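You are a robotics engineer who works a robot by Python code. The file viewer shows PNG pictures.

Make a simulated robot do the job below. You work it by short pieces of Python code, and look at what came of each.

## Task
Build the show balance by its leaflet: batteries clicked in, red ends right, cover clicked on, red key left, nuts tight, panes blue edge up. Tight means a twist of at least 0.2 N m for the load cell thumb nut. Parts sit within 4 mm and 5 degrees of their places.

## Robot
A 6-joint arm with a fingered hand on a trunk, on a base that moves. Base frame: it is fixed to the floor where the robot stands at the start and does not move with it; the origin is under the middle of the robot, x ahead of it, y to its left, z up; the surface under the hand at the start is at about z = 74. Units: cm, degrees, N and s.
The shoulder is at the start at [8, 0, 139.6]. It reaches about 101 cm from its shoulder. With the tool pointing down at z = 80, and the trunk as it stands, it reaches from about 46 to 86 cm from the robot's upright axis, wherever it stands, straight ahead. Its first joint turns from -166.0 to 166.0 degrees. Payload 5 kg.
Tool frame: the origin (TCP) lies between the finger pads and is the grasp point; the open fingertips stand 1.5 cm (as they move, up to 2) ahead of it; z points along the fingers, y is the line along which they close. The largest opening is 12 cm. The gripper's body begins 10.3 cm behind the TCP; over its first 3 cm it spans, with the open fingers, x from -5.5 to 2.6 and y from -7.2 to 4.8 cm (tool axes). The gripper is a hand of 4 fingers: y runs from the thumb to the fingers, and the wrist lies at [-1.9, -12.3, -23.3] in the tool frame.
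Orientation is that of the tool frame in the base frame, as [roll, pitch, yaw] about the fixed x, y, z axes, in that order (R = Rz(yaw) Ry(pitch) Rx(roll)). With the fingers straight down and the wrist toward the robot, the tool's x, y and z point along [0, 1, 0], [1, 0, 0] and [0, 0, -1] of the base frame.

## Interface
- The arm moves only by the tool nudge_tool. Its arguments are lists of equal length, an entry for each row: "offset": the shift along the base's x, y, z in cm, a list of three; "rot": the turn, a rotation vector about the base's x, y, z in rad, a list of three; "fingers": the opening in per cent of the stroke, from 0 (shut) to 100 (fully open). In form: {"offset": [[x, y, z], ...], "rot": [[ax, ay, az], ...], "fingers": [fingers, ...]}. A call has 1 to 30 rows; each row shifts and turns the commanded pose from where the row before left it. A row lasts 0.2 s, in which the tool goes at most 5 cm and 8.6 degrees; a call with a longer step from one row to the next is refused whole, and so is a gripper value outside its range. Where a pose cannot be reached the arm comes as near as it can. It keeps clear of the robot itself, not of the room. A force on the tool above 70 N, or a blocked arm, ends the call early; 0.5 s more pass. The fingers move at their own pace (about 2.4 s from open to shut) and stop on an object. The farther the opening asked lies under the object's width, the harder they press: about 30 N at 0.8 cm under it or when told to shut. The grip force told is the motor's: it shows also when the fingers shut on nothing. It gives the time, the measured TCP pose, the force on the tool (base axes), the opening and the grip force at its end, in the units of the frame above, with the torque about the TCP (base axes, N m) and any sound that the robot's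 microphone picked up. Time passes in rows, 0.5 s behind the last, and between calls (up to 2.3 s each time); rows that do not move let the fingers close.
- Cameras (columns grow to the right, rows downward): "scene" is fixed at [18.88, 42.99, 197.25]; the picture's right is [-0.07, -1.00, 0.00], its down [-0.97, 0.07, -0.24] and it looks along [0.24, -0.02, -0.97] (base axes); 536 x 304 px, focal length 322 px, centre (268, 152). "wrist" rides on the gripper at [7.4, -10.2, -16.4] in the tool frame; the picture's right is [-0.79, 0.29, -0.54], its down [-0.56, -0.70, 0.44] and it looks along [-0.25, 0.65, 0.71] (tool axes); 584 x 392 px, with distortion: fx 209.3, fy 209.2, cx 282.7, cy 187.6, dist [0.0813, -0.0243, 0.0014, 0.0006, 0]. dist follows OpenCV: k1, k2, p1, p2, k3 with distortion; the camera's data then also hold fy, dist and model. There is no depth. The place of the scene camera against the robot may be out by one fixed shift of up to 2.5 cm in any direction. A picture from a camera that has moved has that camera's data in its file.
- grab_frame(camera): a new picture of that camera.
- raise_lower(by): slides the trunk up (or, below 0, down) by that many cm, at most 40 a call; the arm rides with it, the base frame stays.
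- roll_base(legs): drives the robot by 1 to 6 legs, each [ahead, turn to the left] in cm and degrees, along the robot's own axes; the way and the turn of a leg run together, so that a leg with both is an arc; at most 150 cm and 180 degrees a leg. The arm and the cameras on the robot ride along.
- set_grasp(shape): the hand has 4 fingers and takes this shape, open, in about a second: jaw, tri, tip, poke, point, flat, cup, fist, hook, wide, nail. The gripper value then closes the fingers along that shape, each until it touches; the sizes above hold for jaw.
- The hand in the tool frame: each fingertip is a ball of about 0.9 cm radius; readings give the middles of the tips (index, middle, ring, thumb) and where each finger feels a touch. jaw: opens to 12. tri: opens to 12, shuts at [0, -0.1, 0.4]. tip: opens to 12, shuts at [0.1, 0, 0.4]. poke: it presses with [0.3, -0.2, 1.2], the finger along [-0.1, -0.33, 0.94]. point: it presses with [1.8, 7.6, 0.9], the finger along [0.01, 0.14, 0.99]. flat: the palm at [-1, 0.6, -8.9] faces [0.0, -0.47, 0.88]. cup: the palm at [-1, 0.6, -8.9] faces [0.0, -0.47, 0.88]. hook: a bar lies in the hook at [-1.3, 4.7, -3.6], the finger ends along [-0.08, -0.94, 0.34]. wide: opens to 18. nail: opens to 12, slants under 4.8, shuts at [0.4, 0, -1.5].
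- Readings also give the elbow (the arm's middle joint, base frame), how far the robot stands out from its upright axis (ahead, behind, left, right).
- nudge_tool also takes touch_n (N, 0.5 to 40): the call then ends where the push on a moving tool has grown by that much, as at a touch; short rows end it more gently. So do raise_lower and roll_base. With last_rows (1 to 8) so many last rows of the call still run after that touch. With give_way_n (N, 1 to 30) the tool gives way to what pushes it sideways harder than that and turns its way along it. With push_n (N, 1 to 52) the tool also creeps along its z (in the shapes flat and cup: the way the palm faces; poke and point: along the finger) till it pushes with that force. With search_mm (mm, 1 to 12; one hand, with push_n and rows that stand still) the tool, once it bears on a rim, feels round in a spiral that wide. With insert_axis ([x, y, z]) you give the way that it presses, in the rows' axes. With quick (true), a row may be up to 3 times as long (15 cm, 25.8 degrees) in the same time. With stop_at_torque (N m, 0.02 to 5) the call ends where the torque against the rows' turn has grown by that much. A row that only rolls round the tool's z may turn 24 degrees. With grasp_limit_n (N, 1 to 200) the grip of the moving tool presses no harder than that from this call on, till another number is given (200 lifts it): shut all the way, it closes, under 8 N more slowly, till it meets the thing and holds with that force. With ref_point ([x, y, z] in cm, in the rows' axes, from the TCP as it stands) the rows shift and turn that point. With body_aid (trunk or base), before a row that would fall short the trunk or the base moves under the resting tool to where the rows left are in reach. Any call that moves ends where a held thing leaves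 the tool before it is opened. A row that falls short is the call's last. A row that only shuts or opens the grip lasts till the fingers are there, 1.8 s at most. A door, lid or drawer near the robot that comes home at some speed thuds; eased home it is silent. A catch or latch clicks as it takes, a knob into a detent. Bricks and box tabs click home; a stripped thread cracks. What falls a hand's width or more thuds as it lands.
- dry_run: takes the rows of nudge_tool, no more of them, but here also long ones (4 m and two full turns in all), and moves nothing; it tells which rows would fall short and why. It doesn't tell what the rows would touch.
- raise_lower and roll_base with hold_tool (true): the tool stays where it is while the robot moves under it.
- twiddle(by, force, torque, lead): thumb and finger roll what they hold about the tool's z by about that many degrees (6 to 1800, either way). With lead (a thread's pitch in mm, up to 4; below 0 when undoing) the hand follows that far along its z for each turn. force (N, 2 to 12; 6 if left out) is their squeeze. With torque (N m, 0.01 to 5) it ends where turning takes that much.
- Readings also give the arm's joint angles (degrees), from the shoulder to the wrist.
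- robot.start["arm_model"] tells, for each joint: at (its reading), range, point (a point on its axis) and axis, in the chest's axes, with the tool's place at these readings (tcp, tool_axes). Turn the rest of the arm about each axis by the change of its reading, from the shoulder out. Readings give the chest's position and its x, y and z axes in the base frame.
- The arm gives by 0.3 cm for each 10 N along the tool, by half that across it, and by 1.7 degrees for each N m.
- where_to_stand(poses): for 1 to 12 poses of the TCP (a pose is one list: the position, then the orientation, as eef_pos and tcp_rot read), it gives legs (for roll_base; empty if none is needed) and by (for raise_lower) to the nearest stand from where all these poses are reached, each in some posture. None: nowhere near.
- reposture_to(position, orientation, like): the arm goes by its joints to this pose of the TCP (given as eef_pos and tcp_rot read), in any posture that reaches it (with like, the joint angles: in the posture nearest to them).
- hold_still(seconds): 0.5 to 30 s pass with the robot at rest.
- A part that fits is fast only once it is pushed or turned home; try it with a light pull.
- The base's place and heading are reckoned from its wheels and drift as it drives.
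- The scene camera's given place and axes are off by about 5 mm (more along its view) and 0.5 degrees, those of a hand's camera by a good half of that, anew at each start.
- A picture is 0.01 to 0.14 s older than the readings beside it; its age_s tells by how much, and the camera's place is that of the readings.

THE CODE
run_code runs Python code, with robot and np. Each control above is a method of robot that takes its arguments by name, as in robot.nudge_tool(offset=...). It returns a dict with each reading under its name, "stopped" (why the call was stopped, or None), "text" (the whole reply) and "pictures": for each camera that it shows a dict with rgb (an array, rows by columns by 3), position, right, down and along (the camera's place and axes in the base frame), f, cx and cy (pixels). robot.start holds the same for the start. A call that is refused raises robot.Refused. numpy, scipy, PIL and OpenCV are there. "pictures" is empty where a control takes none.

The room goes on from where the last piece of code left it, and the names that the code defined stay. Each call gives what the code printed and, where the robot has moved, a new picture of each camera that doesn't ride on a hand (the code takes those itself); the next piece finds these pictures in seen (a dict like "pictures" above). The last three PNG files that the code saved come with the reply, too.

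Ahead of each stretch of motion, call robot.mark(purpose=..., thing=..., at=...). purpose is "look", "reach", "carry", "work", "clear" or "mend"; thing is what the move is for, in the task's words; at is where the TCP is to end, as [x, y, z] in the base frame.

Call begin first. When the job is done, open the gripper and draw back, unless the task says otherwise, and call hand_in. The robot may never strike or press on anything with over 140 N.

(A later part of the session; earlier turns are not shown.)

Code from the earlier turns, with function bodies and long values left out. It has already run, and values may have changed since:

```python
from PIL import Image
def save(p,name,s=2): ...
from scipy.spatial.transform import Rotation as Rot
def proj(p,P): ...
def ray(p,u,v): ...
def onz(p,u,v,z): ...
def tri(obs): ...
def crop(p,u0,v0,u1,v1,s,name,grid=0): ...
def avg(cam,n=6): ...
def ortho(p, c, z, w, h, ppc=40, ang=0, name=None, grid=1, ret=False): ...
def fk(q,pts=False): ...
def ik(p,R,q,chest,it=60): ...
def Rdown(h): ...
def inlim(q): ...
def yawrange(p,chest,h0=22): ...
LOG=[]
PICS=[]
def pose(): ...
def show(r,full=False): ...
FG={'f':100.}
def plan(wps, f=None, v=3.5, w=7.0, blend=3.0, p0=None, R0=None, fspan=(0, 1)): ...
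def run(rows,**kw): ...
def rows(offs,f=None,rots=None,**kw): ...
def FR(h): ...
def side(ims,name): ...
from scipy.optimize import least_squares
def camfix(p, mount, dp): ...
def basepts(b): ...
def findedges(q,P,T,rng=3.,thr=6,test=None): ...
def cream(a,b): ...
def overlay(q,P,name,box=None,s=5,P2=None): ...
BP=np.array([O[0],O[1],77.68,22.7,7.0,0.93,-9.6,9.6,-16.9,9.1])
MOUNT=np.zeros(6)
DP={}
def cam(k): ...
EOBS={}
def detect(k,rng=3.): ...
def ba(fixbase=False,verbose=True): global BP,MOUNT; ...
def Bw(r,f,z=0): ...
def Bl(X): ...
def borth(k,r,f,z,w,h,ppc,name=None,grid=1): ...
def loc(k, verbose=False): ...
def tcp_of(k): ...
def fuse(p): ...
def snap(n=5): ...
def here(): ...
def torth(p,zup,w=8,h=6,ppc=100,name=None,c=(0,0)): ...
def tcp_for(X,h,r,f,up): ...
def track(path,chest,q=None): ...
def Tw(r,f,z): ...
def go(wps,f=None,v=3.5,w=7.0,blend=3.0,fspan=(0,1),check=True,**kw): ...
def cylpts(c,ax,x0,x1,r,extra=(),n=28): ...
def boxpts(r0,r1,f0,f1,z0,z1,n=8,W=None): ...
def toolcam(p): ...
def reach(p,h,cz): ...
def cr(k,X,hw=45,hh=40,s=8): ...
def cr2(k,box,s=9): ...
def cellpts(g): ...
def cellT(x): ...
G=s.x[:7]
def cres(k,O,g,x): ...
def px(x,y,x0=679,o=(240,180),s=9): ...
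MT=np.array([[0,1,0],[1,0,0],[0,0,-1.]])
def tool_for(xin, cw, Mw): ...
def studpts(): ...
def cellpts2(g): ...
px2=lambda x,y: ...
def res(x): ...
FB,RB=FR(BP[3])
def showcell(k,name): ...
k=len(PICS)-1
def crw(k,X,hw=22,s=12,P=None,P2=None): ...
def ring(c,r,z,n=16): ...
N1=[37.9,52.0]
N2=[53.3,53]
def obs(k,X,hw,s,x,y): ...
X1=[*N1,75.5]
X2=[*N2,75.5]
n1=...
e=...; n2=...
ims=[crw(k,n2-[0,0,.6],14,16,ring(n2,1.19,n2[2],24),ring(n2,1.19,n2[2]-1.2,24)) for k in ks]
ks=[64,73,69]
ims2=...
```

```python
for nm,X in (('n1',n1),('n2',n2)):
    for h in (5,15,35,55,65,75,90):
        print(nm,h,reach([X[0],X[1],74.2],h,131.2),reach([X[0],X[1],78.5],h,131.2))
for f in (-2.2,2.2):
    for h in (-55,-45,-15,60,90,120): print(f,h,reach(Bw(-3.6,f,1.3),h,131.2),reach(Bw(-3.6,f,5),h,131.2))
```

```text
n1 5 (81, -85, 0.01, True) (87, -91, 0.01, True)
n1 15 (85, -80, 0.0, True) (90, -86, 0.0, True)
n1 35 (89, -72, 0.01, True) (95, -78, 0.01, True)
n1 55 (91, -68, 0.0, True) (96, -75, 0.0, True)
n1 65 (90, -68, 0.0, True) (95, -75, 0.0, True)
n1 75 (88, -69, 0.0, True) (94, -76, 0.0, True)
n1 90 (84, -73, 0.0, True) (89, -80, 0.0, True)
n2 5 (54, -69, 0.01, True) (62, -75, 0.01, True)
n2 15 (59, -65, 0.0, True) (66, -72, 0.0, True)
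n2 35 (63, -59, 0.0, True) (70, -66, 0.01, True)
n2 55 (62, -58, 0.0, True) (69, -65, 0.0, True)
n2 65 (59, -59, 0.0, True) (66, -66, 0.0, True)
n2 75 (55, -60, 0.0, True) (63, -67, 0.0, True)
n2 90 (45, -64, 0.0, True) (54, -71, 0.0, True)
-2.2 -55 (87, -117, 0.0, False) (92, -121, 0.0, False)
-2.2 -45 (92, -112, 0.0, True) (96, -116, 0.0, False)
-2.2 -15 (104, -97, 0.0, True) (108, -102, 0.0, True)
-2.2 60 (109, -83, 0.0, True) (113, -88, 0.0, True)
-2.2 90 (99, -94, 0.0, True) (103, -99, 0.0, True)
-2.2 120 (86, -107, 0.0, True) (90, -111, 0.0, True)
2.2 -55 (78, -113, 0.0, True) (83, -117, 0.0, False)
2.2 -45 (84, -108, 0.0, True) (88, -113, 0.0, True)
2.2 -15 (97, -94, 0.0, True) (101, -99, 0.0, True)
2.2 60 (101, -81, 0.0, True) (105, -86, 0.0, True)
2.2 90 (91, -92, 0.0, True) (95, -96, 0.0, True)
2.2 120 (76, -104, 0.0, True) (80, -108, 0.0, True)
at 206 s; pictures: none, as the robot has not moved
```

```python
robot.mark(purpose='clear',thing='load cell',at=(here()[0]+[0,0,4]).tolist())
r=show(robot.set_grasp(shape='nail')); FG['f']=100
p=snap(); k=len(PICS)-1; loc(k)
p0,R0=here()
H=78.; F,R=FR(H)
def nail_tcp(X,h,z,dx=.38,dy=-.12):
    F,R=FR(h); T=np.array(X,float)+dx*R-dy*F; T[2]=z; return T
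T=nail_tcp(n2,H,78.0)
robot.mark(purpose='reach',thing='thumb nut',at=[float(T[0]),float(T[1]),74.25])
r=go([(p0+[0,0,4.8],None),(np.r_[p0[:2]*.4+T[:2]*.6,83.5],Rdown(H+8)),(T+[0,0,1.5],Rdown(H)),(T,Rdown(H))],f=29,v=3.5,w=7,blend=2.5,fspan=(.2,.9))
p=snap(); k2=len(PICS)-1; loc(k2)
save(PICS[k],'a.png',2)
Image.fromarray(crw(k2,n2-[0,0,.6],45,9,ring(n2,1.19,n2[2],24),ring(n2,1.19,n2[2]-1.2,24))).save('b.png')
```

```text
t207.2 pos [49.92, 32.63, 79.98] h 113.2 z [0.153, 0.019, -0.988] F [0.2, -0.8, 0.3] M [-0.01, -0.01, 0.0] w 10.83 gf 0.1 stop: None
    fingertips: [[-0.08, 6.82, 0.34], [-1.14, -0.32, -5.69], [-3.23, -0.69, -6.71], [0.01, -6.79, 0.33]]
pic 76
loc 76 [-0.091 -0.013 -0.071  0.011  0.009  0.028] 46 rms 0.51
t210.1 pos [54.19, 54.47, 77.85] h 78.1 z [0.004, 0.001, -1.0] F [-0.3, -0.7, -0.2] M [-0.02, -0.03, 0.03] w 3.58 gf 0.0 stop: None
    fingertips: [[0.31, 2.48, -1.51], [-1.14, -0.32, -5.69], [-3.34, -0.85, -6.53], [0.27, -2.88, -1.5]]
    joints allow a turn about the tool's z of: [110.0, -30.0]
pic 77
few edges 0
at 210 s; pictures: scene, a.png, b.png
```

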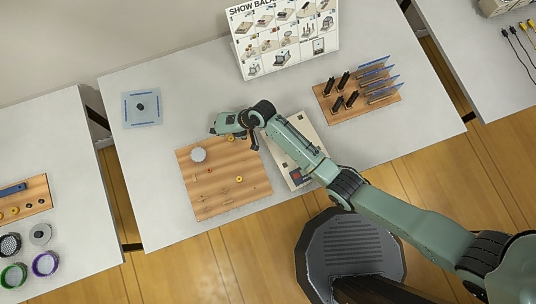

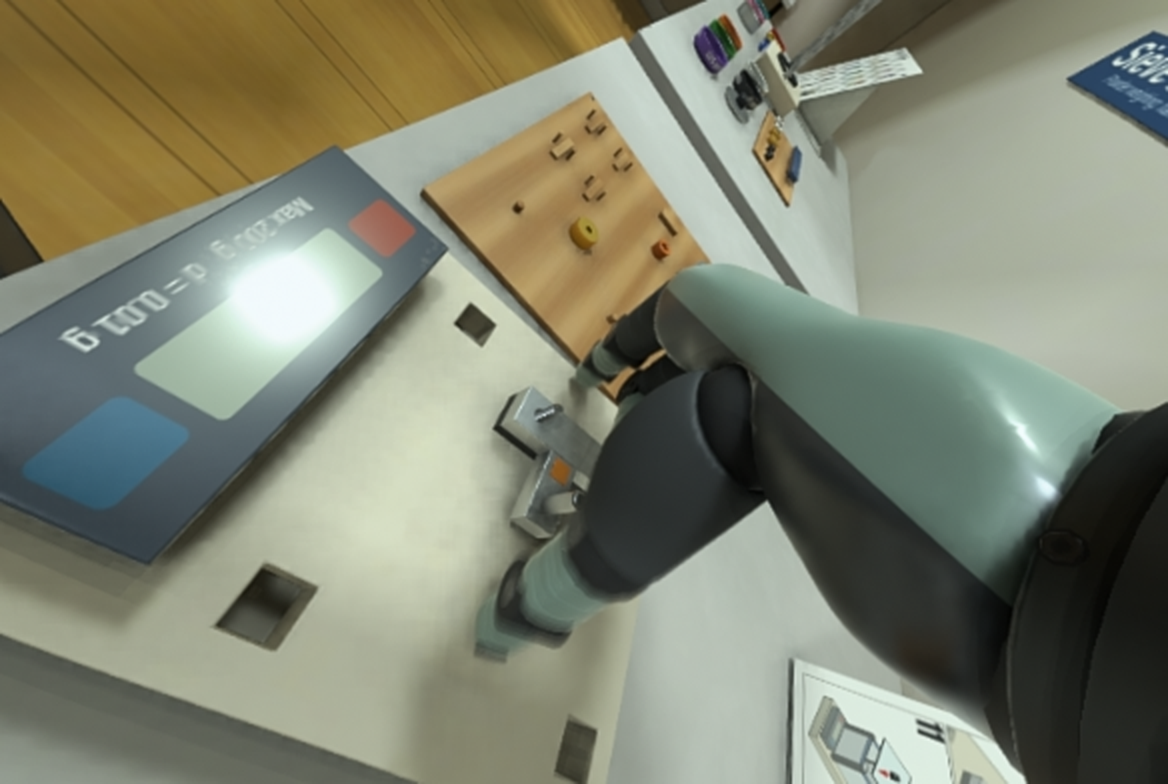

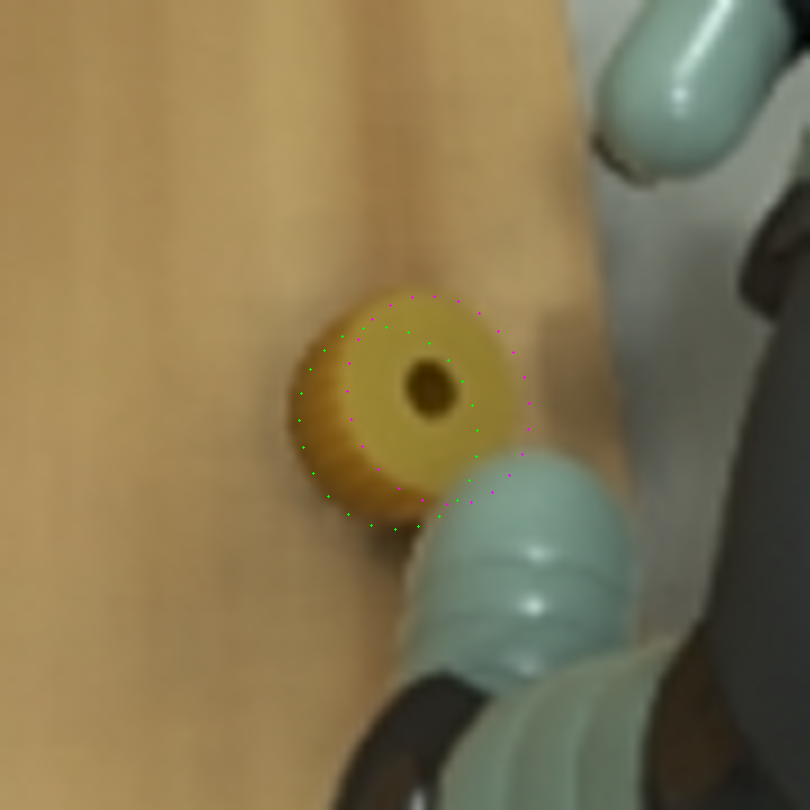

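```python
def onplane(o,z):
    q,u,v=o; d=ray(q,u,v); c=np.array(q['position']); return c+d*(z-c[2])/d[2]
X=onplane(obs(77,n2-[0,0,.6],45,9,430,387),76.05); print(X,n2,here()[0])
X=.7*X+.3*n2
T=nail_tcp(X,H,74.6,.36,-.15)
r=go([(T+[0,0,1.5],Rdown(H)),(T,Rdown(H))],v=1.3,blend=.8)
r=rows([[0,0,-.12]]*6,touch_n=2)
p=snap(); k=len(PICS)-1
Image.fromarray(crw(k,X-[0,0,.6],45,9,ring(X,1.19,X[2],24),ring(X,1.19,X[2]-1.2,24))).save('b.png')
```

```text
[53.71 54.45 76.05] [53.872 54.388 76.035] [54.202 54.43  77.917]
t211.6 pos [54.22, 54.52, 74.72] h 78.1 z [0.004, 0.003, -1.0] F [0.1, 0.8, -0.6] M [-0.03, 0.0, -0.02] w 3.52 gf 0.0 stop: None
    fingertips: [[0.33, 2.67, -1.47], [-1.18, -0.4, -5.55], [-3.34, -0.85, -6.53], [0.3, -2.68, -1.71]]
    joints allow a turn about the tool's z of: [100.0, -20.0]
t213.4 pos [54.18, 54.6, 74.3] h 78.0 z [0.005, 0.004, -1.0] F [-0.3, 0.1, 2.3] M [0.06, 0.0, 0.01] w 3.44 gf 0.0 stop: stopped in row 6: the force on the tool changed by as much as was asked; the commanded pose now lies on the row's line, as far along as the tool got
    fingertips: [[0.29, 2.5, -1.47], [-1.18, -0.4, -5.55], [-3.34, -0.85, -6.53], [0.3, -2.68, -1.71]]
    touch: [[0.78, 2.2, -0.51], -, -, -]
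    joints allow a turn about the tool's z of: [100.0, -20.0]
    stopped in row 6: the force on the tool changed by as much as was asked; the commanded pose now lies on the row's line, as far along as the tool got
pic 78
at 213 s; pictures: scene, b.png
```

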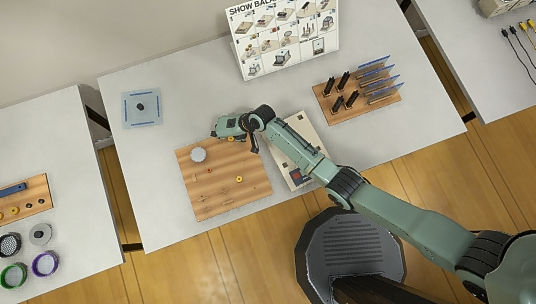

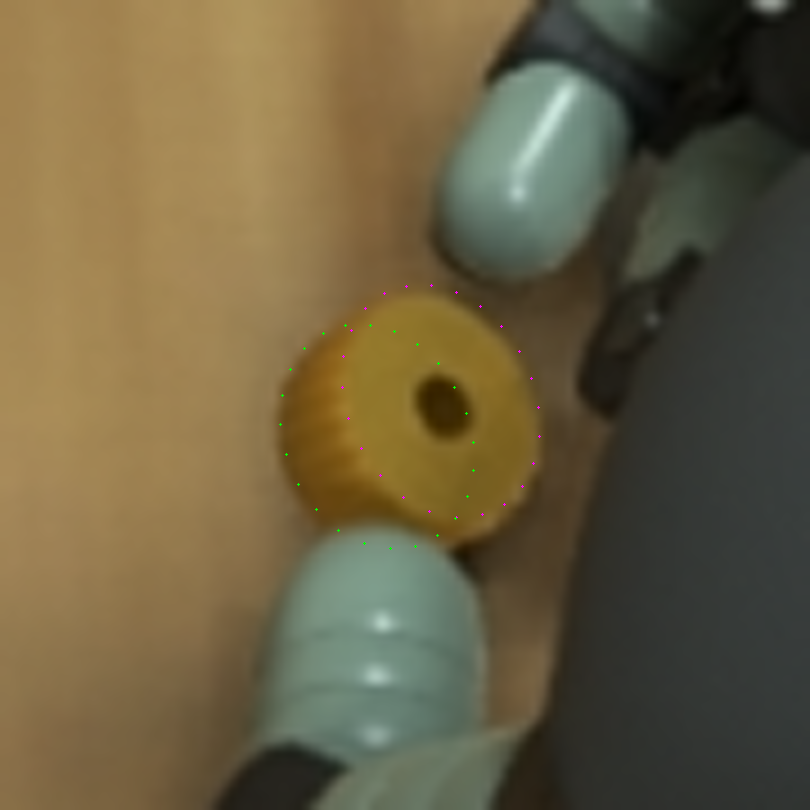

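```python
o=obs(78,X-[0,0,.6],45,9,444,407); tc=toolcam(PICS[78])
c=onplane((tc,o[1],o[2]),1.76); print('nut in tool (y,x,up)',c)
if abs(c[1]-.36)<.17:
    r=rows([[0,0,0]]*2,f=0,grasp_limit_n=5,push_n=3)
    robot.mark(purpose='carry',thing='thumb nut',at=Bw(-3.6,-2.18,3).tolist())
    r=rows([[0,0,.4],[0,0,.8],[0,0,.8],[0,0,.8],[0,0,.6]])
    p=snap(); crop(p,250,180,335,270,9,'b.png',10)
```

```text
nut in tool (y,x,up) [-0.335  0.446  1.76 ]
t215.6 pos [54.24, 54.58, 74.16] h 78.0 z [0.005, 0.004, -1.0] F [-0.3, -0.5, 4.1] M [0.01, 0.02, -0.03] w 2.07 gf 5.7 stop: None
    mean force: [-0.15, -0.33, 3.15]
    fingertips: [[0.48, 1.74, -1.49], [-1.07, -0.45, -6.67], [-3.36, -0.66, -7.67], [0.25, -2.11, -1.71]]
    touch: [[0.57, 1.19, -1.43], -, -, [0.57, -1.39, -1.81]]
    joints allow a turn about the tool's z of: [100.0, -20.0]
t216.9 pos [54.29, 54.5, 77.41] h 78.0 z [0.006, 0.004, -1.0] F [0.4, -0.1, -0.5] M [-0.02, 0.02, -0.03] w 2.0 gf 5.3 stop: None
    fingertips: [[0.48, 1.74, -1.49], [-1.07, -0.45, -6.67], [-3.27, -0.61, -7.61], [0.25, -2.11, -1.71]]
    touch: [[0.5, 1.15, -1.53], -, -, [0.47, -1.3, -1.68]]
    joints allow a turn about the tool's z of: [100.0, -30.0]
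pic 79
at 217 s; pictures: scene, b.png
```

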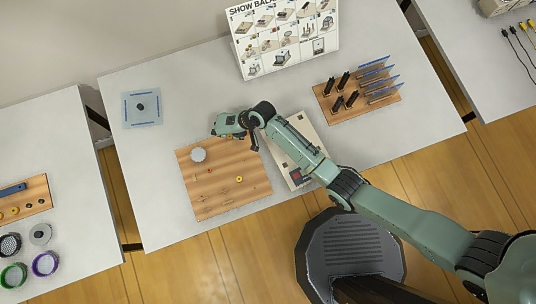

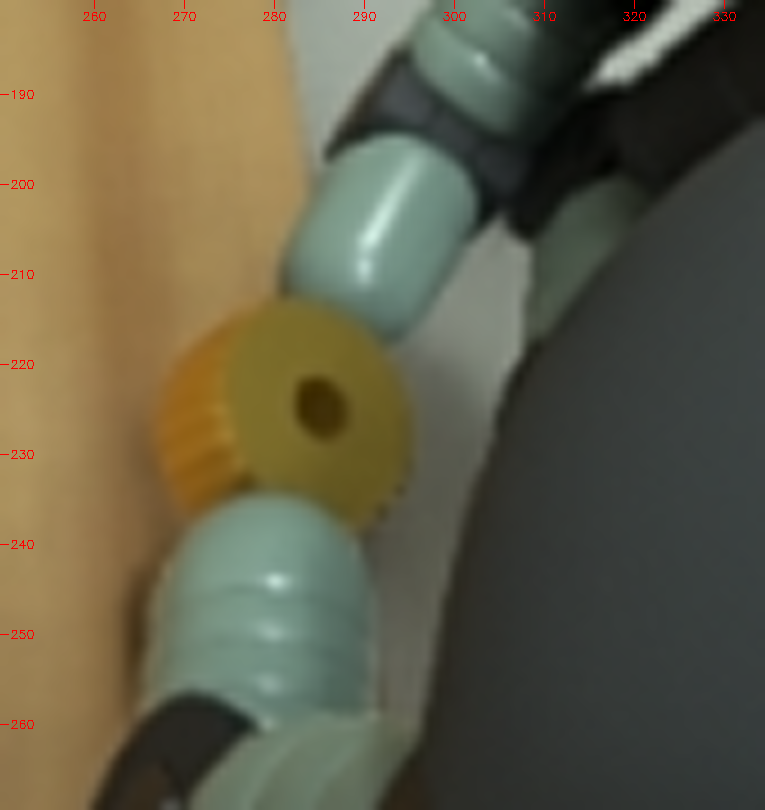

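```python
tc=toolcam(PICS[79]); NC=onplane((tc,250+321/9-.5,180+408/9-.5),1.86); print(NC)
def held_tcp(Xw,cin,Rt): return np.array(Xw)-Rt@MT@cin
H=95.; Rt=Rdown(H); T=held_tcp(Bw(-3.6,-2.18,4.05+1.2),NC,Rt); print(T)
p0,R0=here()
robot.mark(purpose='carry',thing='thumb nut',at=(T-[0,0,.6]).tolist())
r=go([(np.r_[p0[:2]+[-.5,-3],T[2]+1.5],None),(T+[0,0,1.5],Rt),(T,Rt)],v=3,w=6,blend=2.)
p=snap(); k=len(PICS)-1; q=loc(k)
def t2w(k,X):
    p=PICS[k]; d=DP.get(k,np.zeros(6)); return p['tp']+d[:3]+(Rot.from_rotvec(np.radians(d[3:])).as_matrix()@p['tR']@MT@np.asarray(X).T).T
def shownut(k,name,NC=None,r=1.19,hgt=1.2,box=(245,185,325,265)):
    Pn=t2w(k,np.vstack([ring(NC,r,NC[2],24),ring(NC,r,NC[2]-hgt,24),[NC]]))
    print('bottom centre',Bl(t2w(k,NC-[0,0,hgt])).round(3))
    P2=np.vstack([studpts()]+[ring(Bw(-3.6,.02+s*2.2),.3,Bw(0,0,1.9)[2],12) for s in (-1,1)])
    return overlay(cam(k),Pn,name,box=box,s=10,P2=P2)
shownut(k,'a.png',NC); save(p,'b.png',2)
```

```text
[-0.126  0.554  1.86 ]
[47.894 33.437 81.353]
t219.5 pos [47.8, 33.5, 81.23] h 94.9 z [-0.007, -0.006, -1.0] F [0.6, -0.4, -0.6] M [0.01, 0.0, 0.01] w 2.0 gf 5.2 stop: None
    fingertips: [[0.48, 1.74, -1.49], [-1.07, -0.45, -6.67], [-3.27, -0.61, -7.61], [0.25, -2.11, -1.71]]
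    touch: [[0.45, 1.23, -1.5], -, -, [0.53, -1.36, -1.75]]
    joints allow a turn about the tool's z of: [140.0, -40.0]
pic 80
loc 80 [ 0.014 -0.024  0.025 -0.011 -0.008  0.07 ] 42 rms 0.39
bottom centre [-3.686 -2.239  3.958]
at 219 s; pictures: scene, a.png, b.png
```

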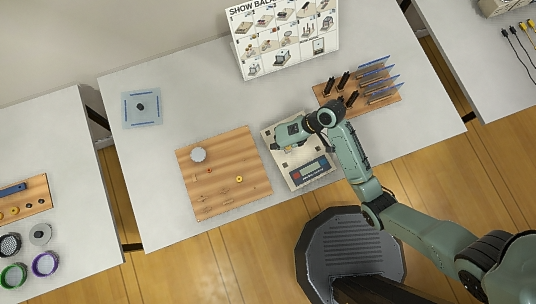

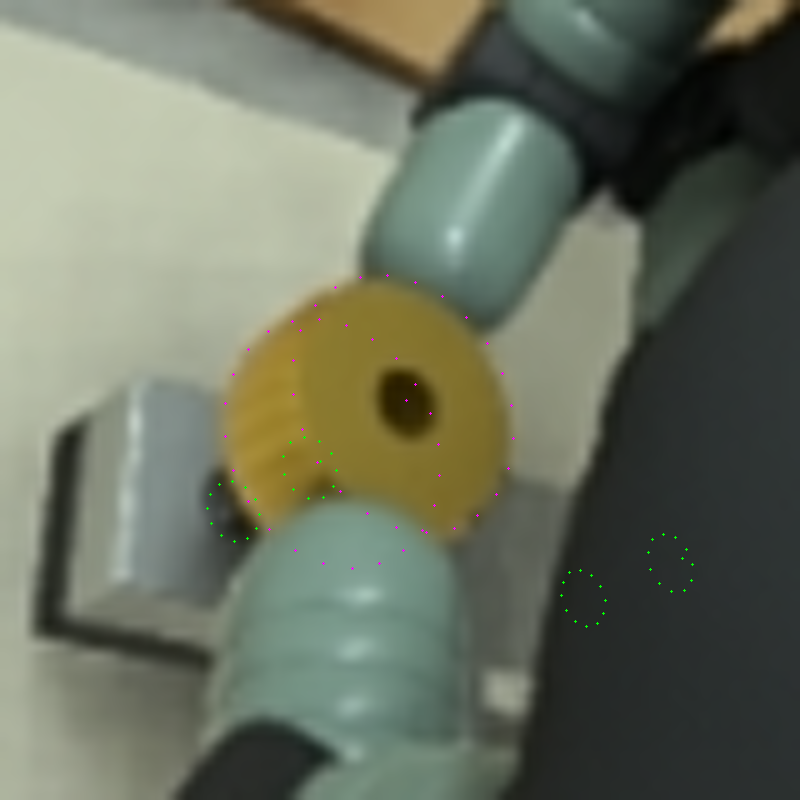

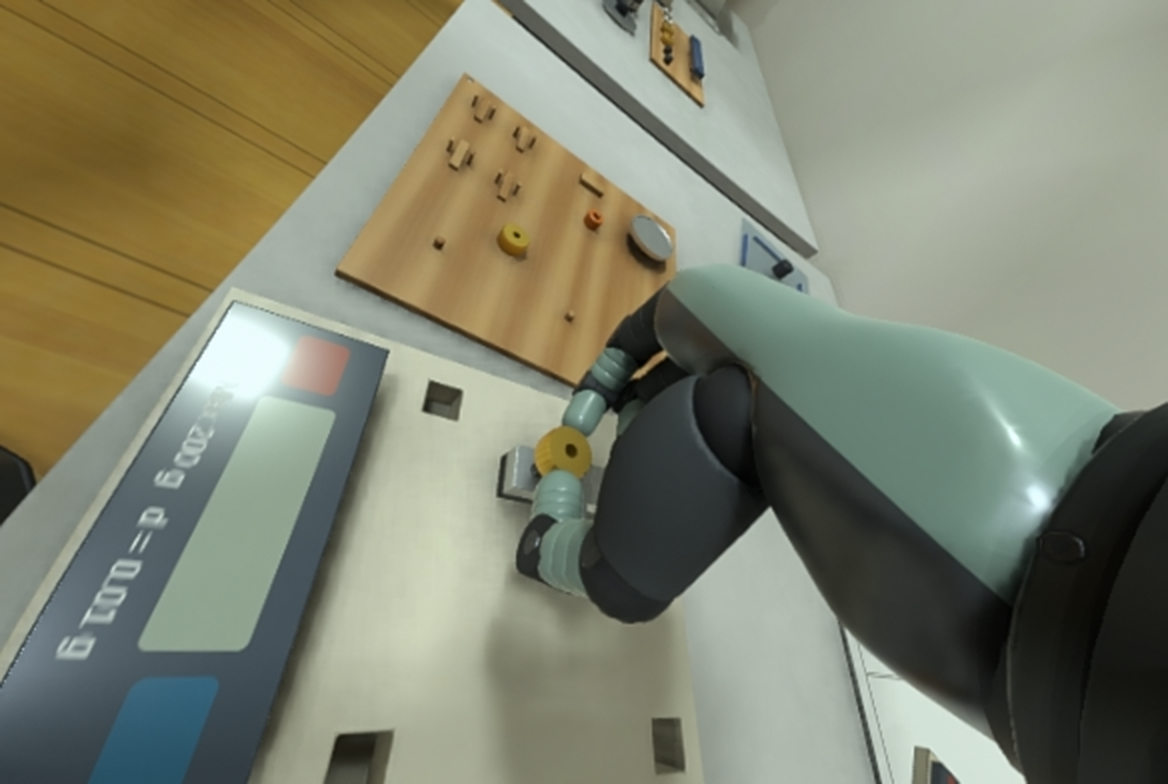

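```python
d=.085*RB+.075*FB
r=rows([d*.5-[0,0,.03],d*.5-[0,0,.03],[0,0,-.05]]+[[0,0,-.1]]*7+[[0,0,-.2]]*6,touch_n=2.5)
p=snap(); k=len(PICS)-1; q=loc(k); shownut(k,'a.png',NC);
```

```text
t223.1 pos [47.84, 33.46, 79.84] h 94.9 z [-0.007, -0.006, -1.0] F [-1.3, -0.1, 0.6] M [0.01, 0.0, 0.03] w 1.98 gf 3.0 stop: stopped in row 16: the force on the tool changed by as much as was asked; the commanded pose now lies on the row's line, as far along as the tool got
    fingertips: [[0.41, 1.82, -1.52], [-1.17, -0.39, -6.48], [-3.28, -0.55, -7.43], [0.37, -2.07, -1.6]]
    touch: [[0.49, 1.07, -1.44], -, -, [0.63, -1.23, -1.69]]
    joints allow a turn about the tool's z of: [140.0, -40.0]
    stopped in row 16: the force on the tool changed by as much as was asked; the commanded pose now lies on the row's line, as far along as the tool got
pic 81
loc 81 [-0.065 -0.006 -0.024 -0.01   0.059  0.029] 40 rms 0.43
bottom centre [-3.613 -2.187  2.531]
at 223 s; pictures: scene, a.png
```

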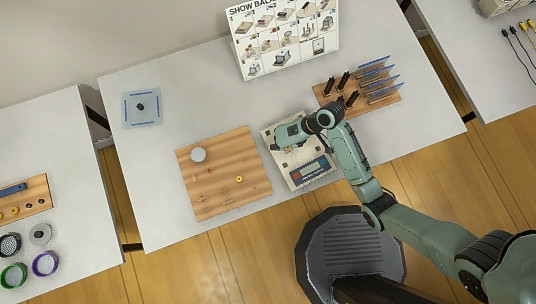

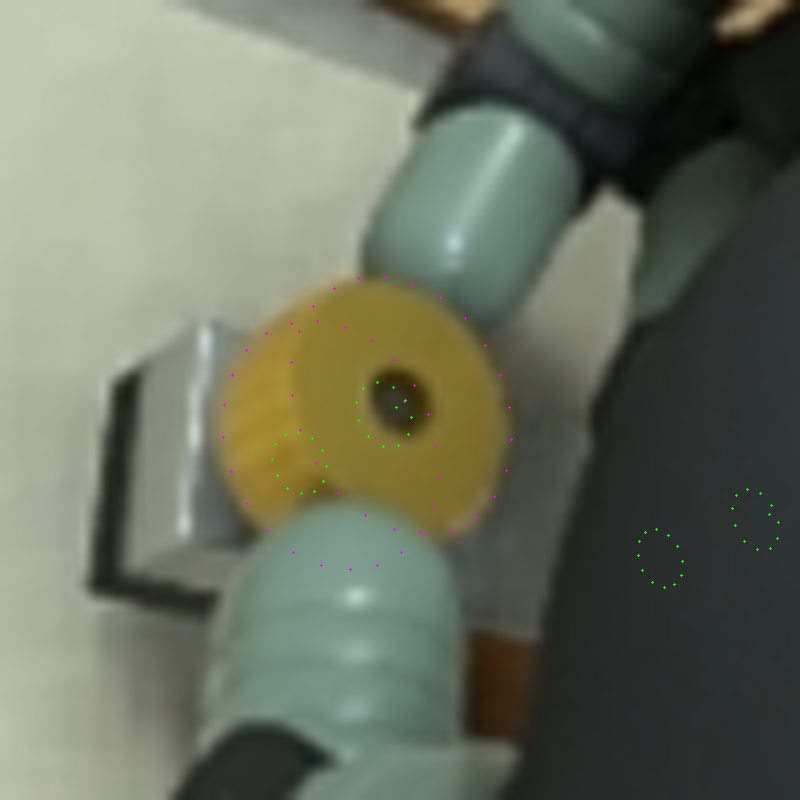

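```python
robot.mark(purpose='work',thing='thumb nut',at=(here()[0]-[0,0,.6]).tolist())
r=show(robot.twiddle(by=360,force=6,torque=0.08,lead=1.5))
p=snap(); k=len(PICS)-1; q=loc(k)
def shown2(k,s,z,name=None,box=(245,185,325,265)):
    c=Bw(-3.6,.01+s*2.2,z)
    return overlay(cam(k),np.vstack([ring(c,1.19,c[2],24),ring(c,1.19,c[2]+1.2,24),[c+[0,0,1.2]]]),name,box=box,s=9,P2=studpts())
side([shown2(81,-1,2.5),shown2(k,-1,2.35)],'a.png')
```

```text
t247.5 pos [47.83, 33.34, 79.71] h 94.9 z [-0.005, -0.007, -1.0] F [0.5, -0.7, -0.3] M [0.01, 0.01, 0.03] w 2.66 gf 0.1 stop: None
    fingertips: [[0.99, 2.15, -1.33], [-1.16, -0.41, -5.61], [-3.29, -0.67, -6.58], [-0.26, -2.28, -1.68]]
    fingers rolled: 359.0
    strokes: 12
pic 82
loc 82 [ 0.024  0.008  0.01  -0.021  0.027  0.009] 44 rms 0.42
at 248 s; pictures: scene, a.png
```

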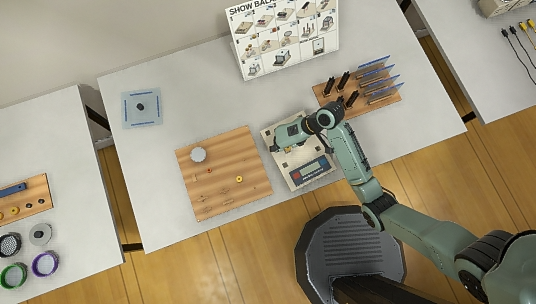

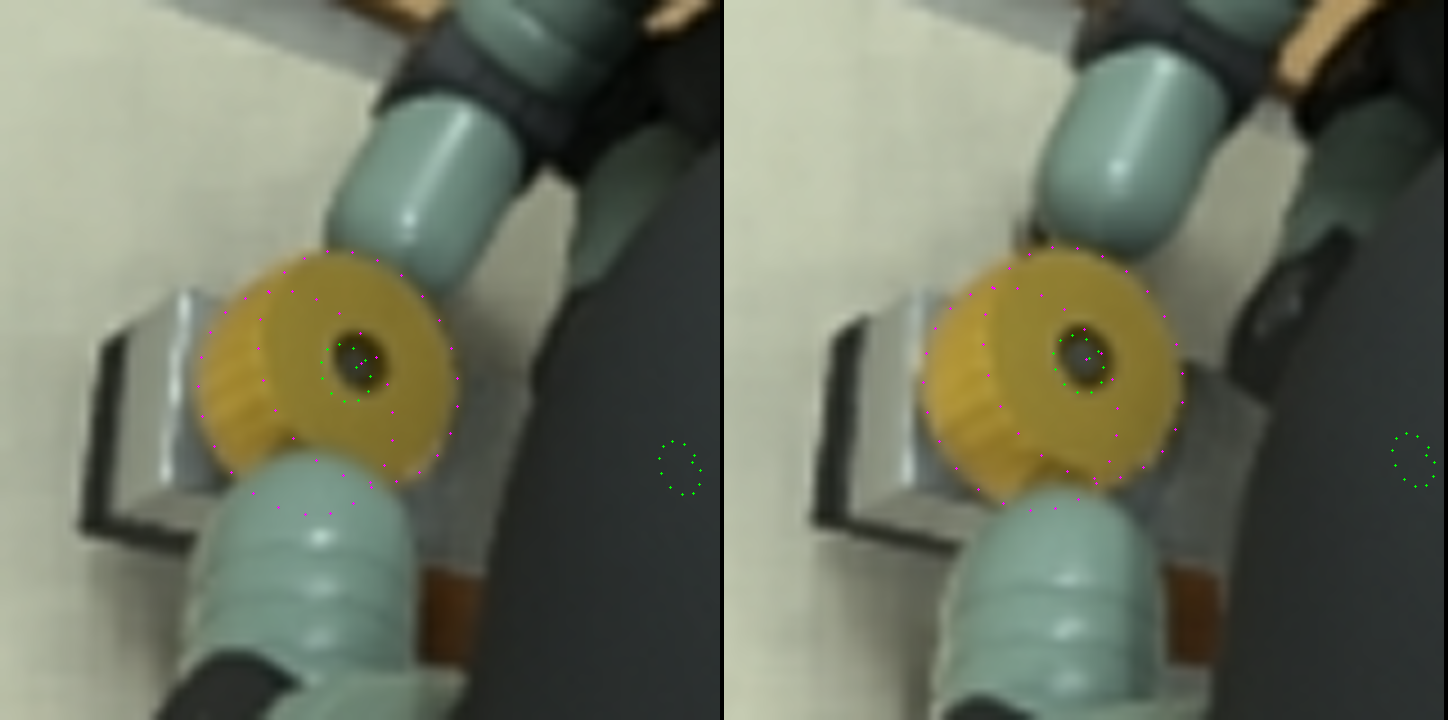

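```python
p0,R0=here(); F,R=FR(95)
cn=Bw(-3.6,-2.19,3.1)
Q=Rot.from_rotvec([0,0,np.radians(8)])*Rot.from_rotvec(np.radians(3.3)*R)
r=rows([[0,0,.02]]*2,f=None if False else float(np.clip(r['grip_width']/12*100,0,100)),rots=[Q.as_rotvec()/2]*2,ref_point=(cn-p0).tolist())
r=show(robot.twiddle(by=900,force=6,torque=0.08,lead=1.5))
p=snap(); k=len(PICS)-1; q=loc(k)
side([shown2(82,-1,2.35),shown2(k,-1,1.98)],'a.png')
```

```text
t248.3 pos [47.87, 33.56, 79.58] h 102.9 z [-0.016, 0.055, -0.998] F [-0.4, -0.1, 0.6] M [0.02, 0.02, 0.0] w 2.76 gf 0.0 stop: None
    fingertips: [[0.38, 2.24, -1.39], [-1.19, -0.5, -5.54], [-3.37, -0.83, -6.57], [0.17, -2.31, -1.62]]
    joints allow a turn about the tool's z of: [150.0, -30.0]
t305.2 pos [46.05, 32.34, 80.47] h 120.7 z [0.008, 0.079, -0.997] F [-0.1, -1.4, -0.5] M [-0.01, -0.01, -0.01] w 4.12 gf 0.1 stop: the twist at the wrist rose to the torque asked for
    fingertips: [[0.24, 3.0, -1.58], [-1.15, -0.36, -5.51], [-3.27, -0.9, -6.55], [0.26, -3.1, -1.65]]
    fingers rolled: 141.0
    strokes: 4
    stopped: the twist at the wrist rose to the torque asked for
pic 83
loc 83 [-0.044 -0.056 -0.102  0.063  0.026 -0.248] 33 rms 0.97
at 305 s; pictures: scene, a.png
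```

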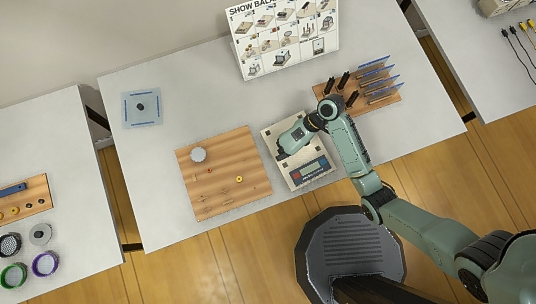

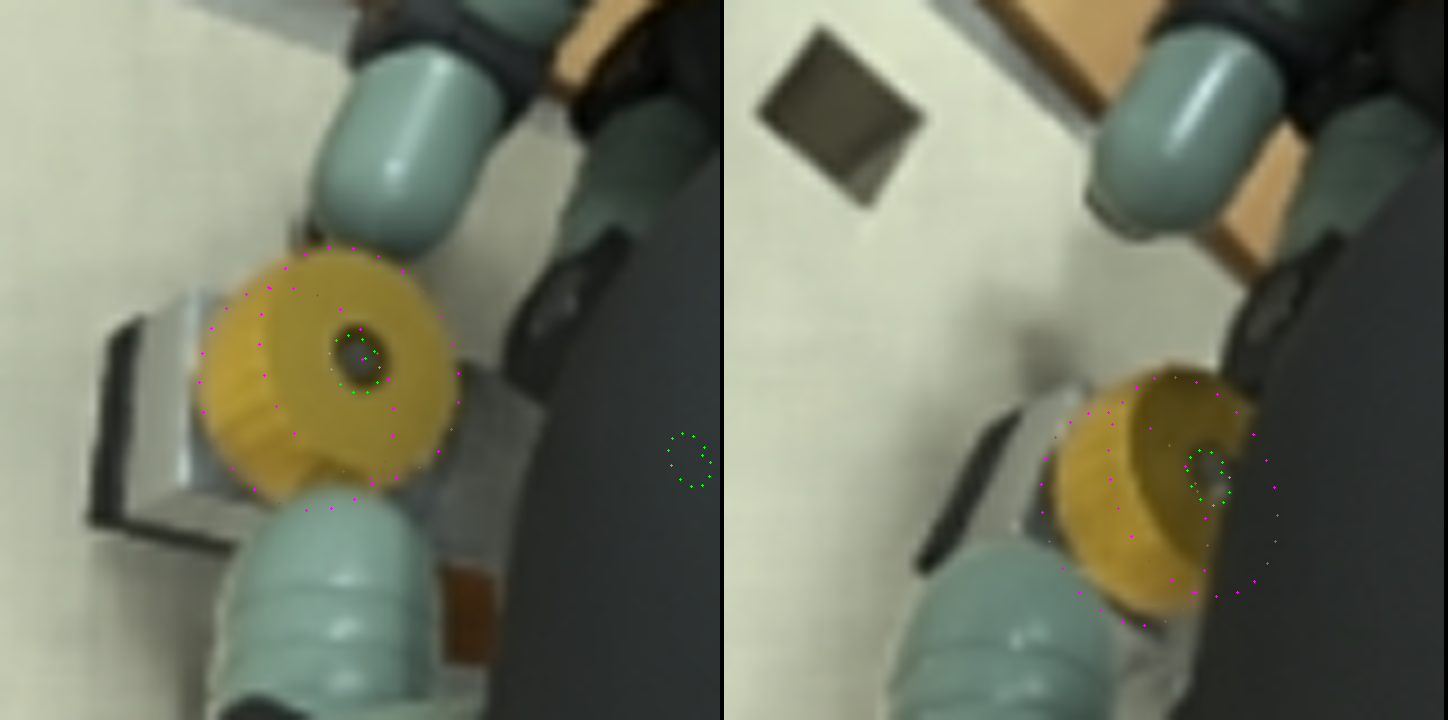

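```python
print(LOG[-1]['text'])
P,Tn=basepts(BP)
overlay(cam(83),P,'a.png',box=(0,60,400,392),s=3)
side([shown2(83,-1,2.25),shown2(83,-1,2.35)],'b.png')
a=avg('scene'); crop(a,230,80,380,210,6,'c.png')
```

```text
time_s: 305.2
eef_pos: [46.05, 32.34, 80.47]
tcp_rot: [176.3, 2.7, -149.5]
force: [-0.1, -1.4, -0.5]
moment: [-0.01, -0.01, -0.01]
grip_width: 4.12
grasp_force: 0.1
shape: nail
fingertips: [[0.24, 3.0, -1.58], [-1.15, -0.36, -5.51], [-3.27, -0.9, -6.55], [0.26, -3.1, -1.65]]
joint angles: [-24.6, 19.5, 0.0, 91.9, 43.3, -107.8, -81.8]
elbow: [23.67, 7.21, 94.0]
trunk travel left (down, up): [-59.2, 24.8]
robot x, y, heading: [0.11, 0.06, 0.2]
stands out: [60.1, 29.6, 39.0, 33.8]
chest position: [0.07, 0.02, 131.33]
chest axes: [[1.0, 0.0, -0.0003], [0.0, 1.0, -0.0002], [0.0003, 0.0002, 1.0]]
fingers rolled: 141.0
strokes: 4
stopped: the twist at the wrist rose to the torque asked for
at 305 s; pictures: a.png, b.png, c.png
```

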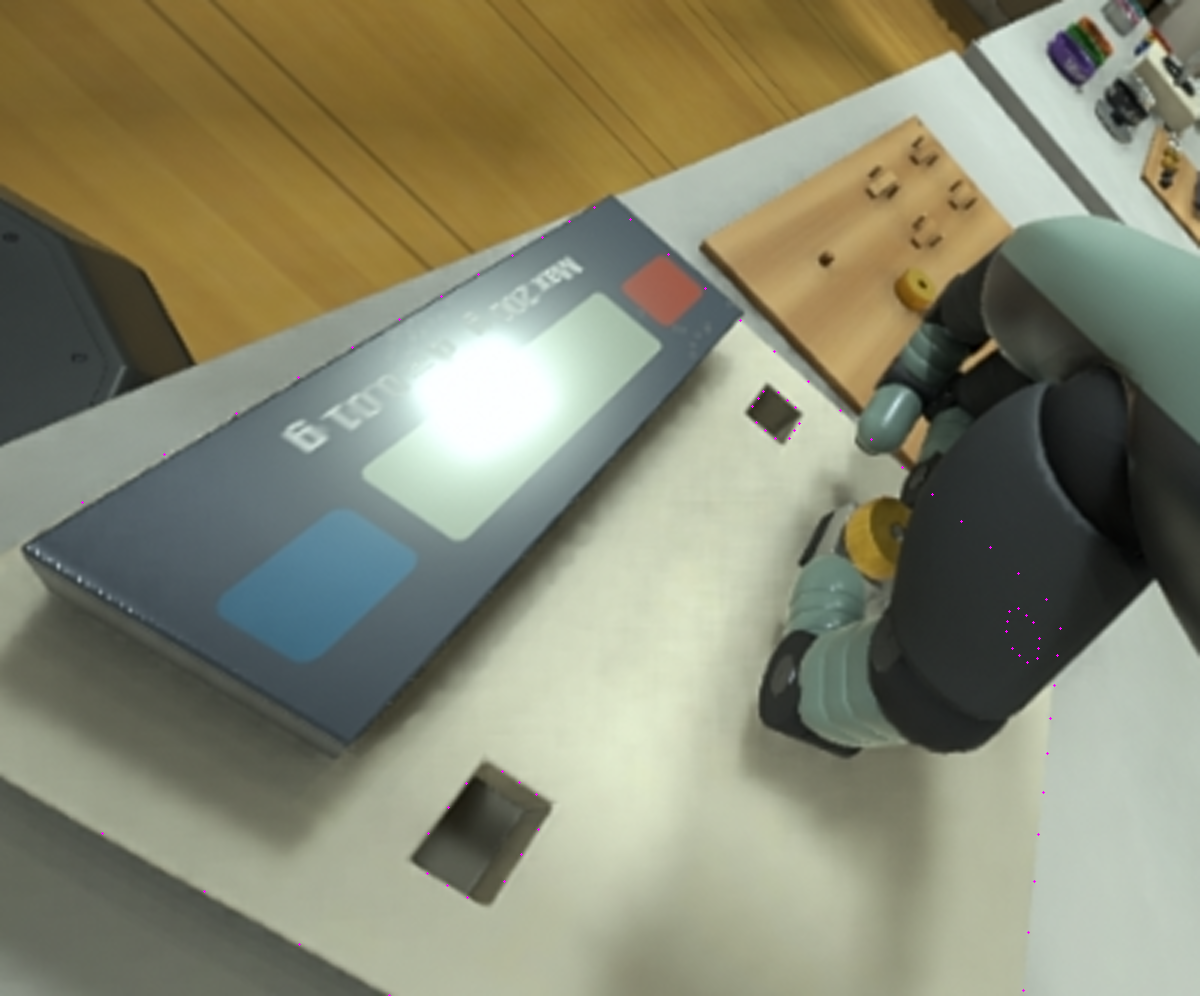

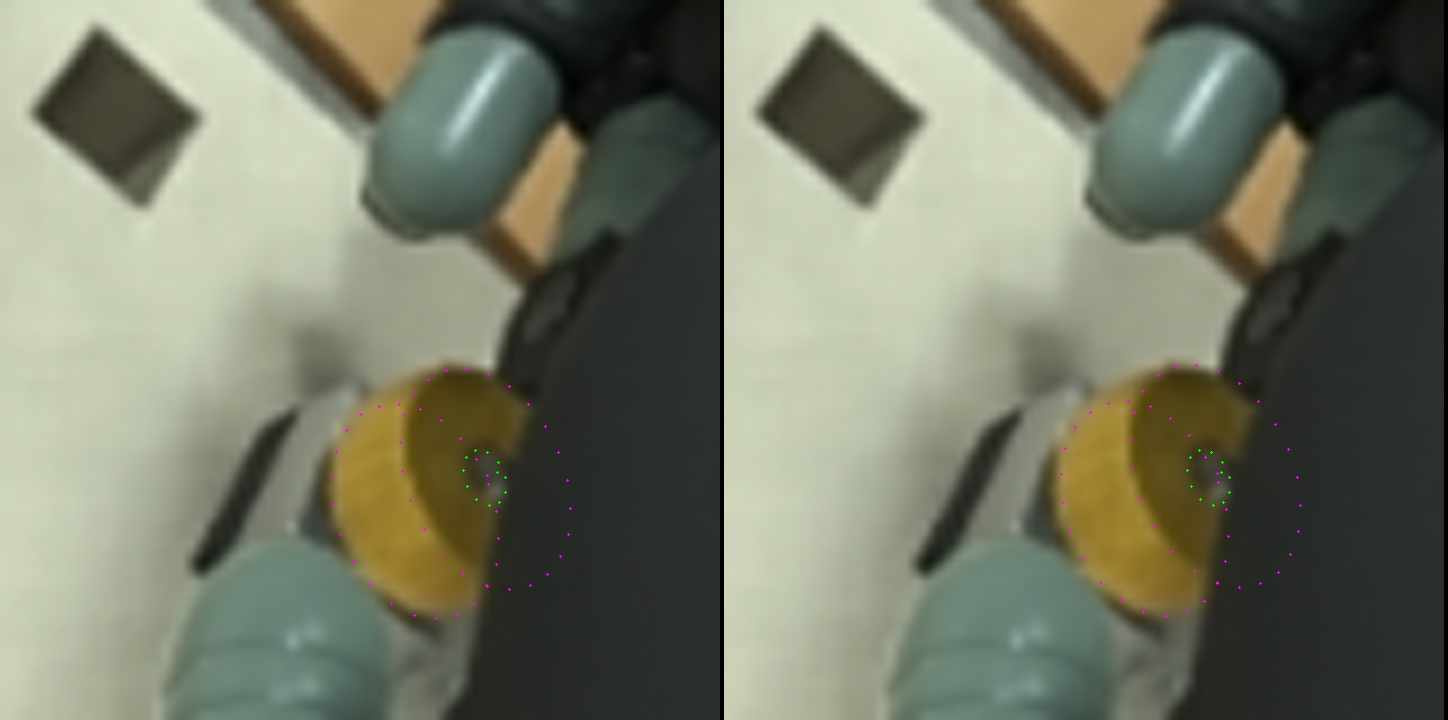

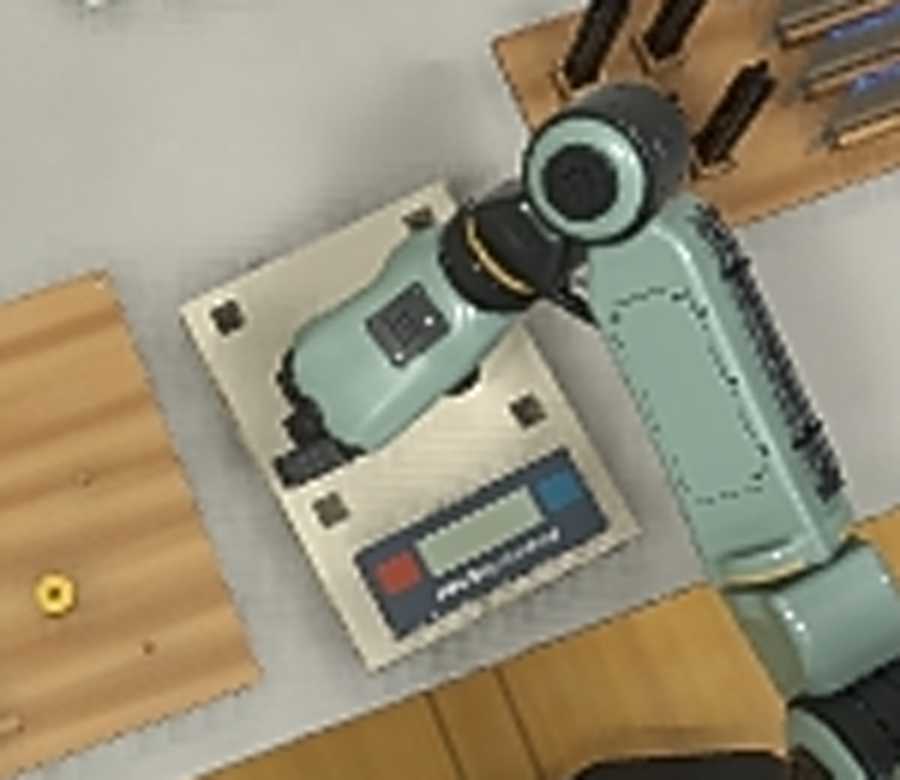

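```python
def cellw(zt):
    c,M=cellT(np.r_[Bw(-3.6,0,zt),BP[3]+90,0,0]); P=cellpts2(G)
    pts=[c+M@np.array(x) for x in P.values()]
    pts+=[c+M@np.array([-3.39,y,z]) for y in (-1.08,1.08) for z in (-zt,)]
    return np.array(pts)
ims=[overlay(cam(k),cellw(1.9),None,box=b,s=8,P2=studpts()) for k,b in ((76,(240,185,300,275)),(80,(240,185,300,275)),(82,(240,185,300,275)))]
side(ims,'a.png')
ims=[overlay(cam(83),cellw(1.9),None,box=(255,210,315,270),s=14,P2=np.vstack([ring(Bw(-3.6,-2.19),1.19,Bw(0,0,z)[2],40) for z in (2.28,3.48)]))]
side(ims,'b.png')
d=DP[83].copy()
print(obs(83,n1,10,16,160,160)[1:]); 
side([crw(83,n1,10,16,ring(n1,1.19,n1[2],24)),crw(82,n1,10,16,ring(n1,1.19,n1[2],24)),crw(75,n1,10,16,ring(n1,1.19,n1[2],24))],'c.png')
```

```text
(306.5, 154.5)
at 305 s; pictures: a.png, b.png, c.png
```

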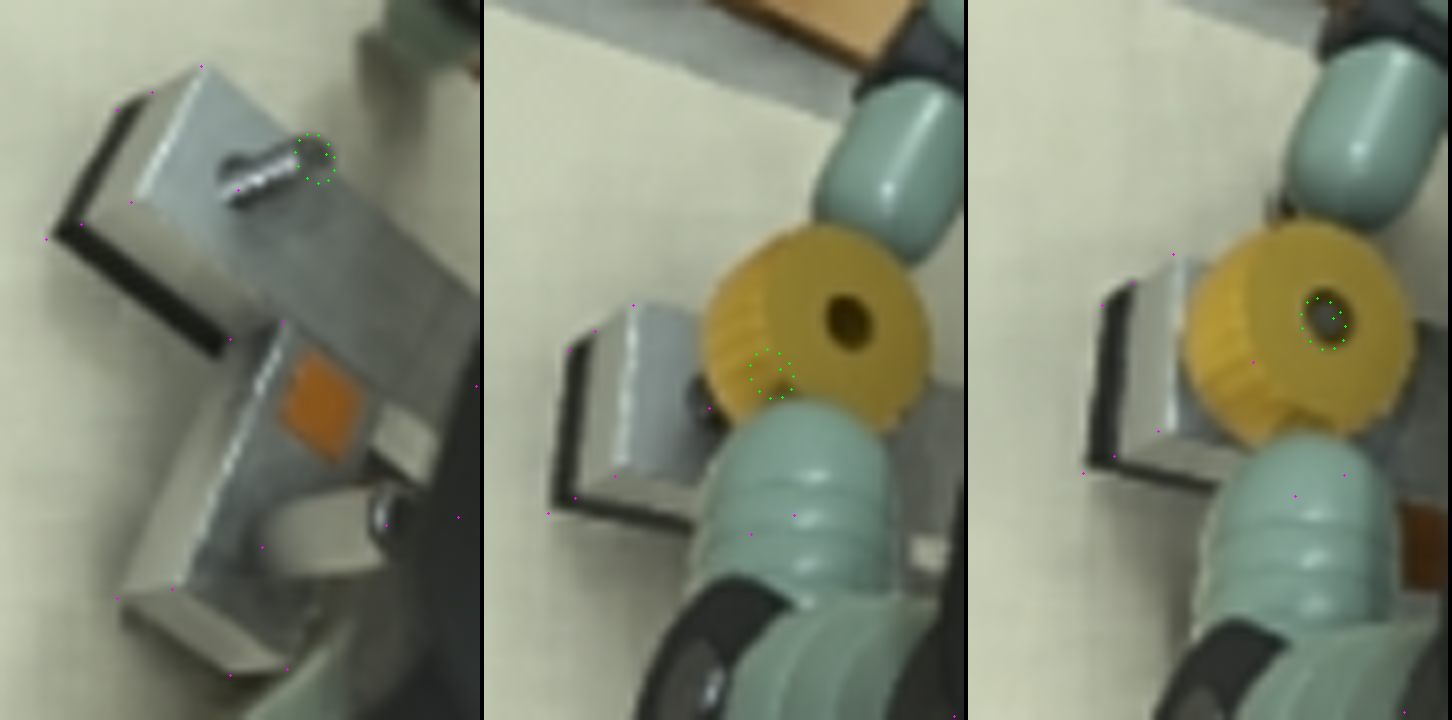

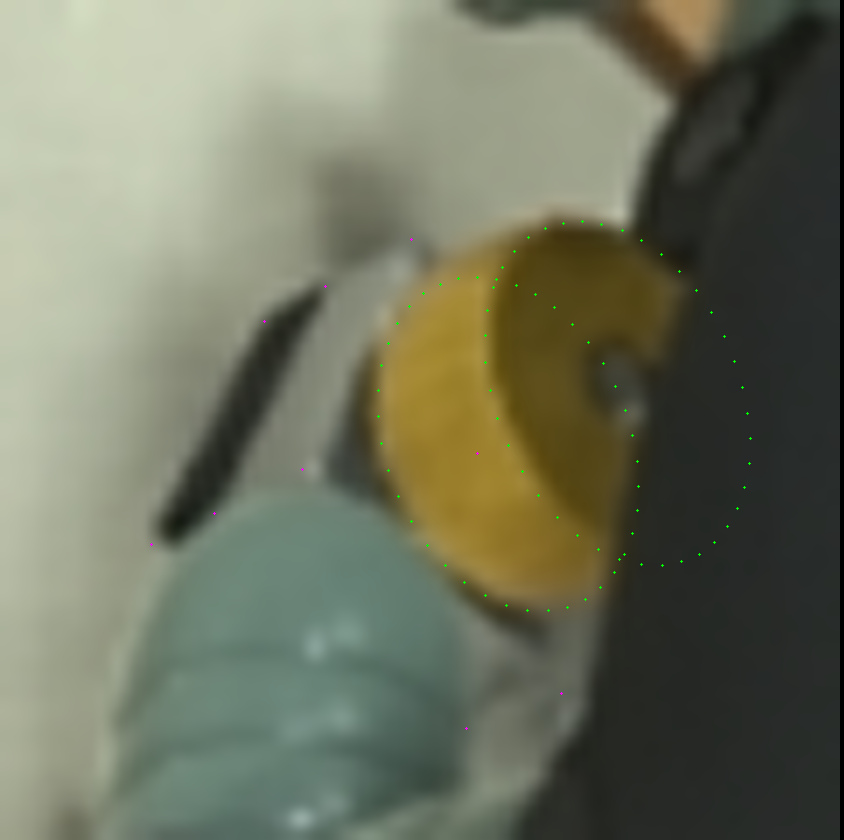

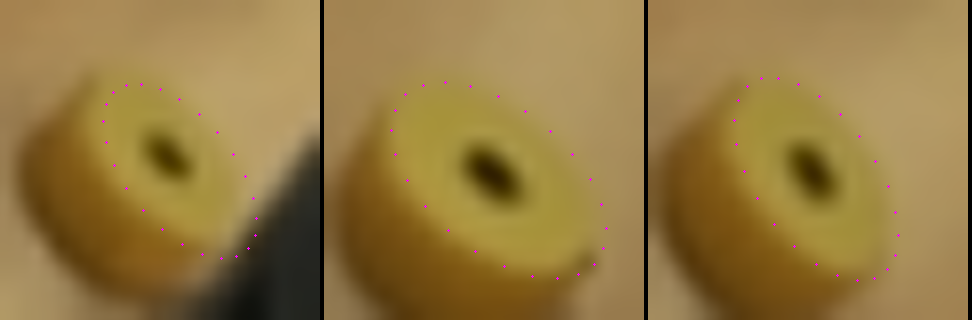

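```python
def intool(r,X):
    R=Rot.from_euler('xyz',r['tcp_rot'],degrees=True).as_matrix(); return R.T@(np.array(X)-r['eef_pos'])
for r in LOG[-4:]:
    print(r['time_s'],intool(r,Bw(-3.6,-2.19,3.2)).round(2),intool(r,Bw(0,0,3.2)).round(2))
# base pose from pic 83 alone, camera fixed by the readings
def fitbase(k,bp0=None,prior=.06):
    bp0=BP.copy() if bp0 is None else bp0
    E=EOBS[k]; ii=np.array([o[0] for o in E]);uv=np.array([o[1] for o in E]);n=np.array([o[2] for o in E])
    def res(v):
        bp=bp0.copy(); bp[[0,1,3]]+=v[:3]; P,_=basepts(bp)
        e=((proj(camfix(PICS[k],MOUNT,v[3:]),P[ii])-uv)*n).sum(1)/.35
        return np.r_[np.sign(e)*np.sqrt(2*np.log1p(e*e/2)),v[3:]/prior]
    s=least_squares(res,np.zeros(9)); print(k,s.x.round(3),np.sqrt(np.mean(s.fun**2)).round(2)); return s.x
for k in (75,80,81,82,83): fitbase(k)
```

```text
223.1 [ 0.52 -0.16 -1.32] [-2.68 -2.9  -1.33]
247.5 [ 0.5  -0.05 -1.45] [-2.71 -2.78 -1.45]
248.3 [ 0.59 -0.08 -1.59] [-2.21 -3.23 -1.78]
305.2 [-1.61  0.18 -0.61] [-3.32 -3.67 -0.78]
75 [ 0.094  0.012 -0.06   0.     0.    -0.065  0.018 -0.     0.   ] 0.52
80 [-0.018  0.02  -0.097 -0.     0.     0.025 -0.004  0.001 -0.   ] 0.36
81 [ 0.066  0.005 -0.036  0.    -0.    -0.023 -0.002  0.04   0.   ] 0.42
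82 [-0.023 -0.009 -0.012 -0.    -0.     0.01  -0.013  0.02   0.   ] 0.42
83 [ 0.02   0.121  0.626  0.     0.    -0.087 -0.001  0.024  0.   ] 0.48
at 305 s; pictures: none, as the robot has not moved
```

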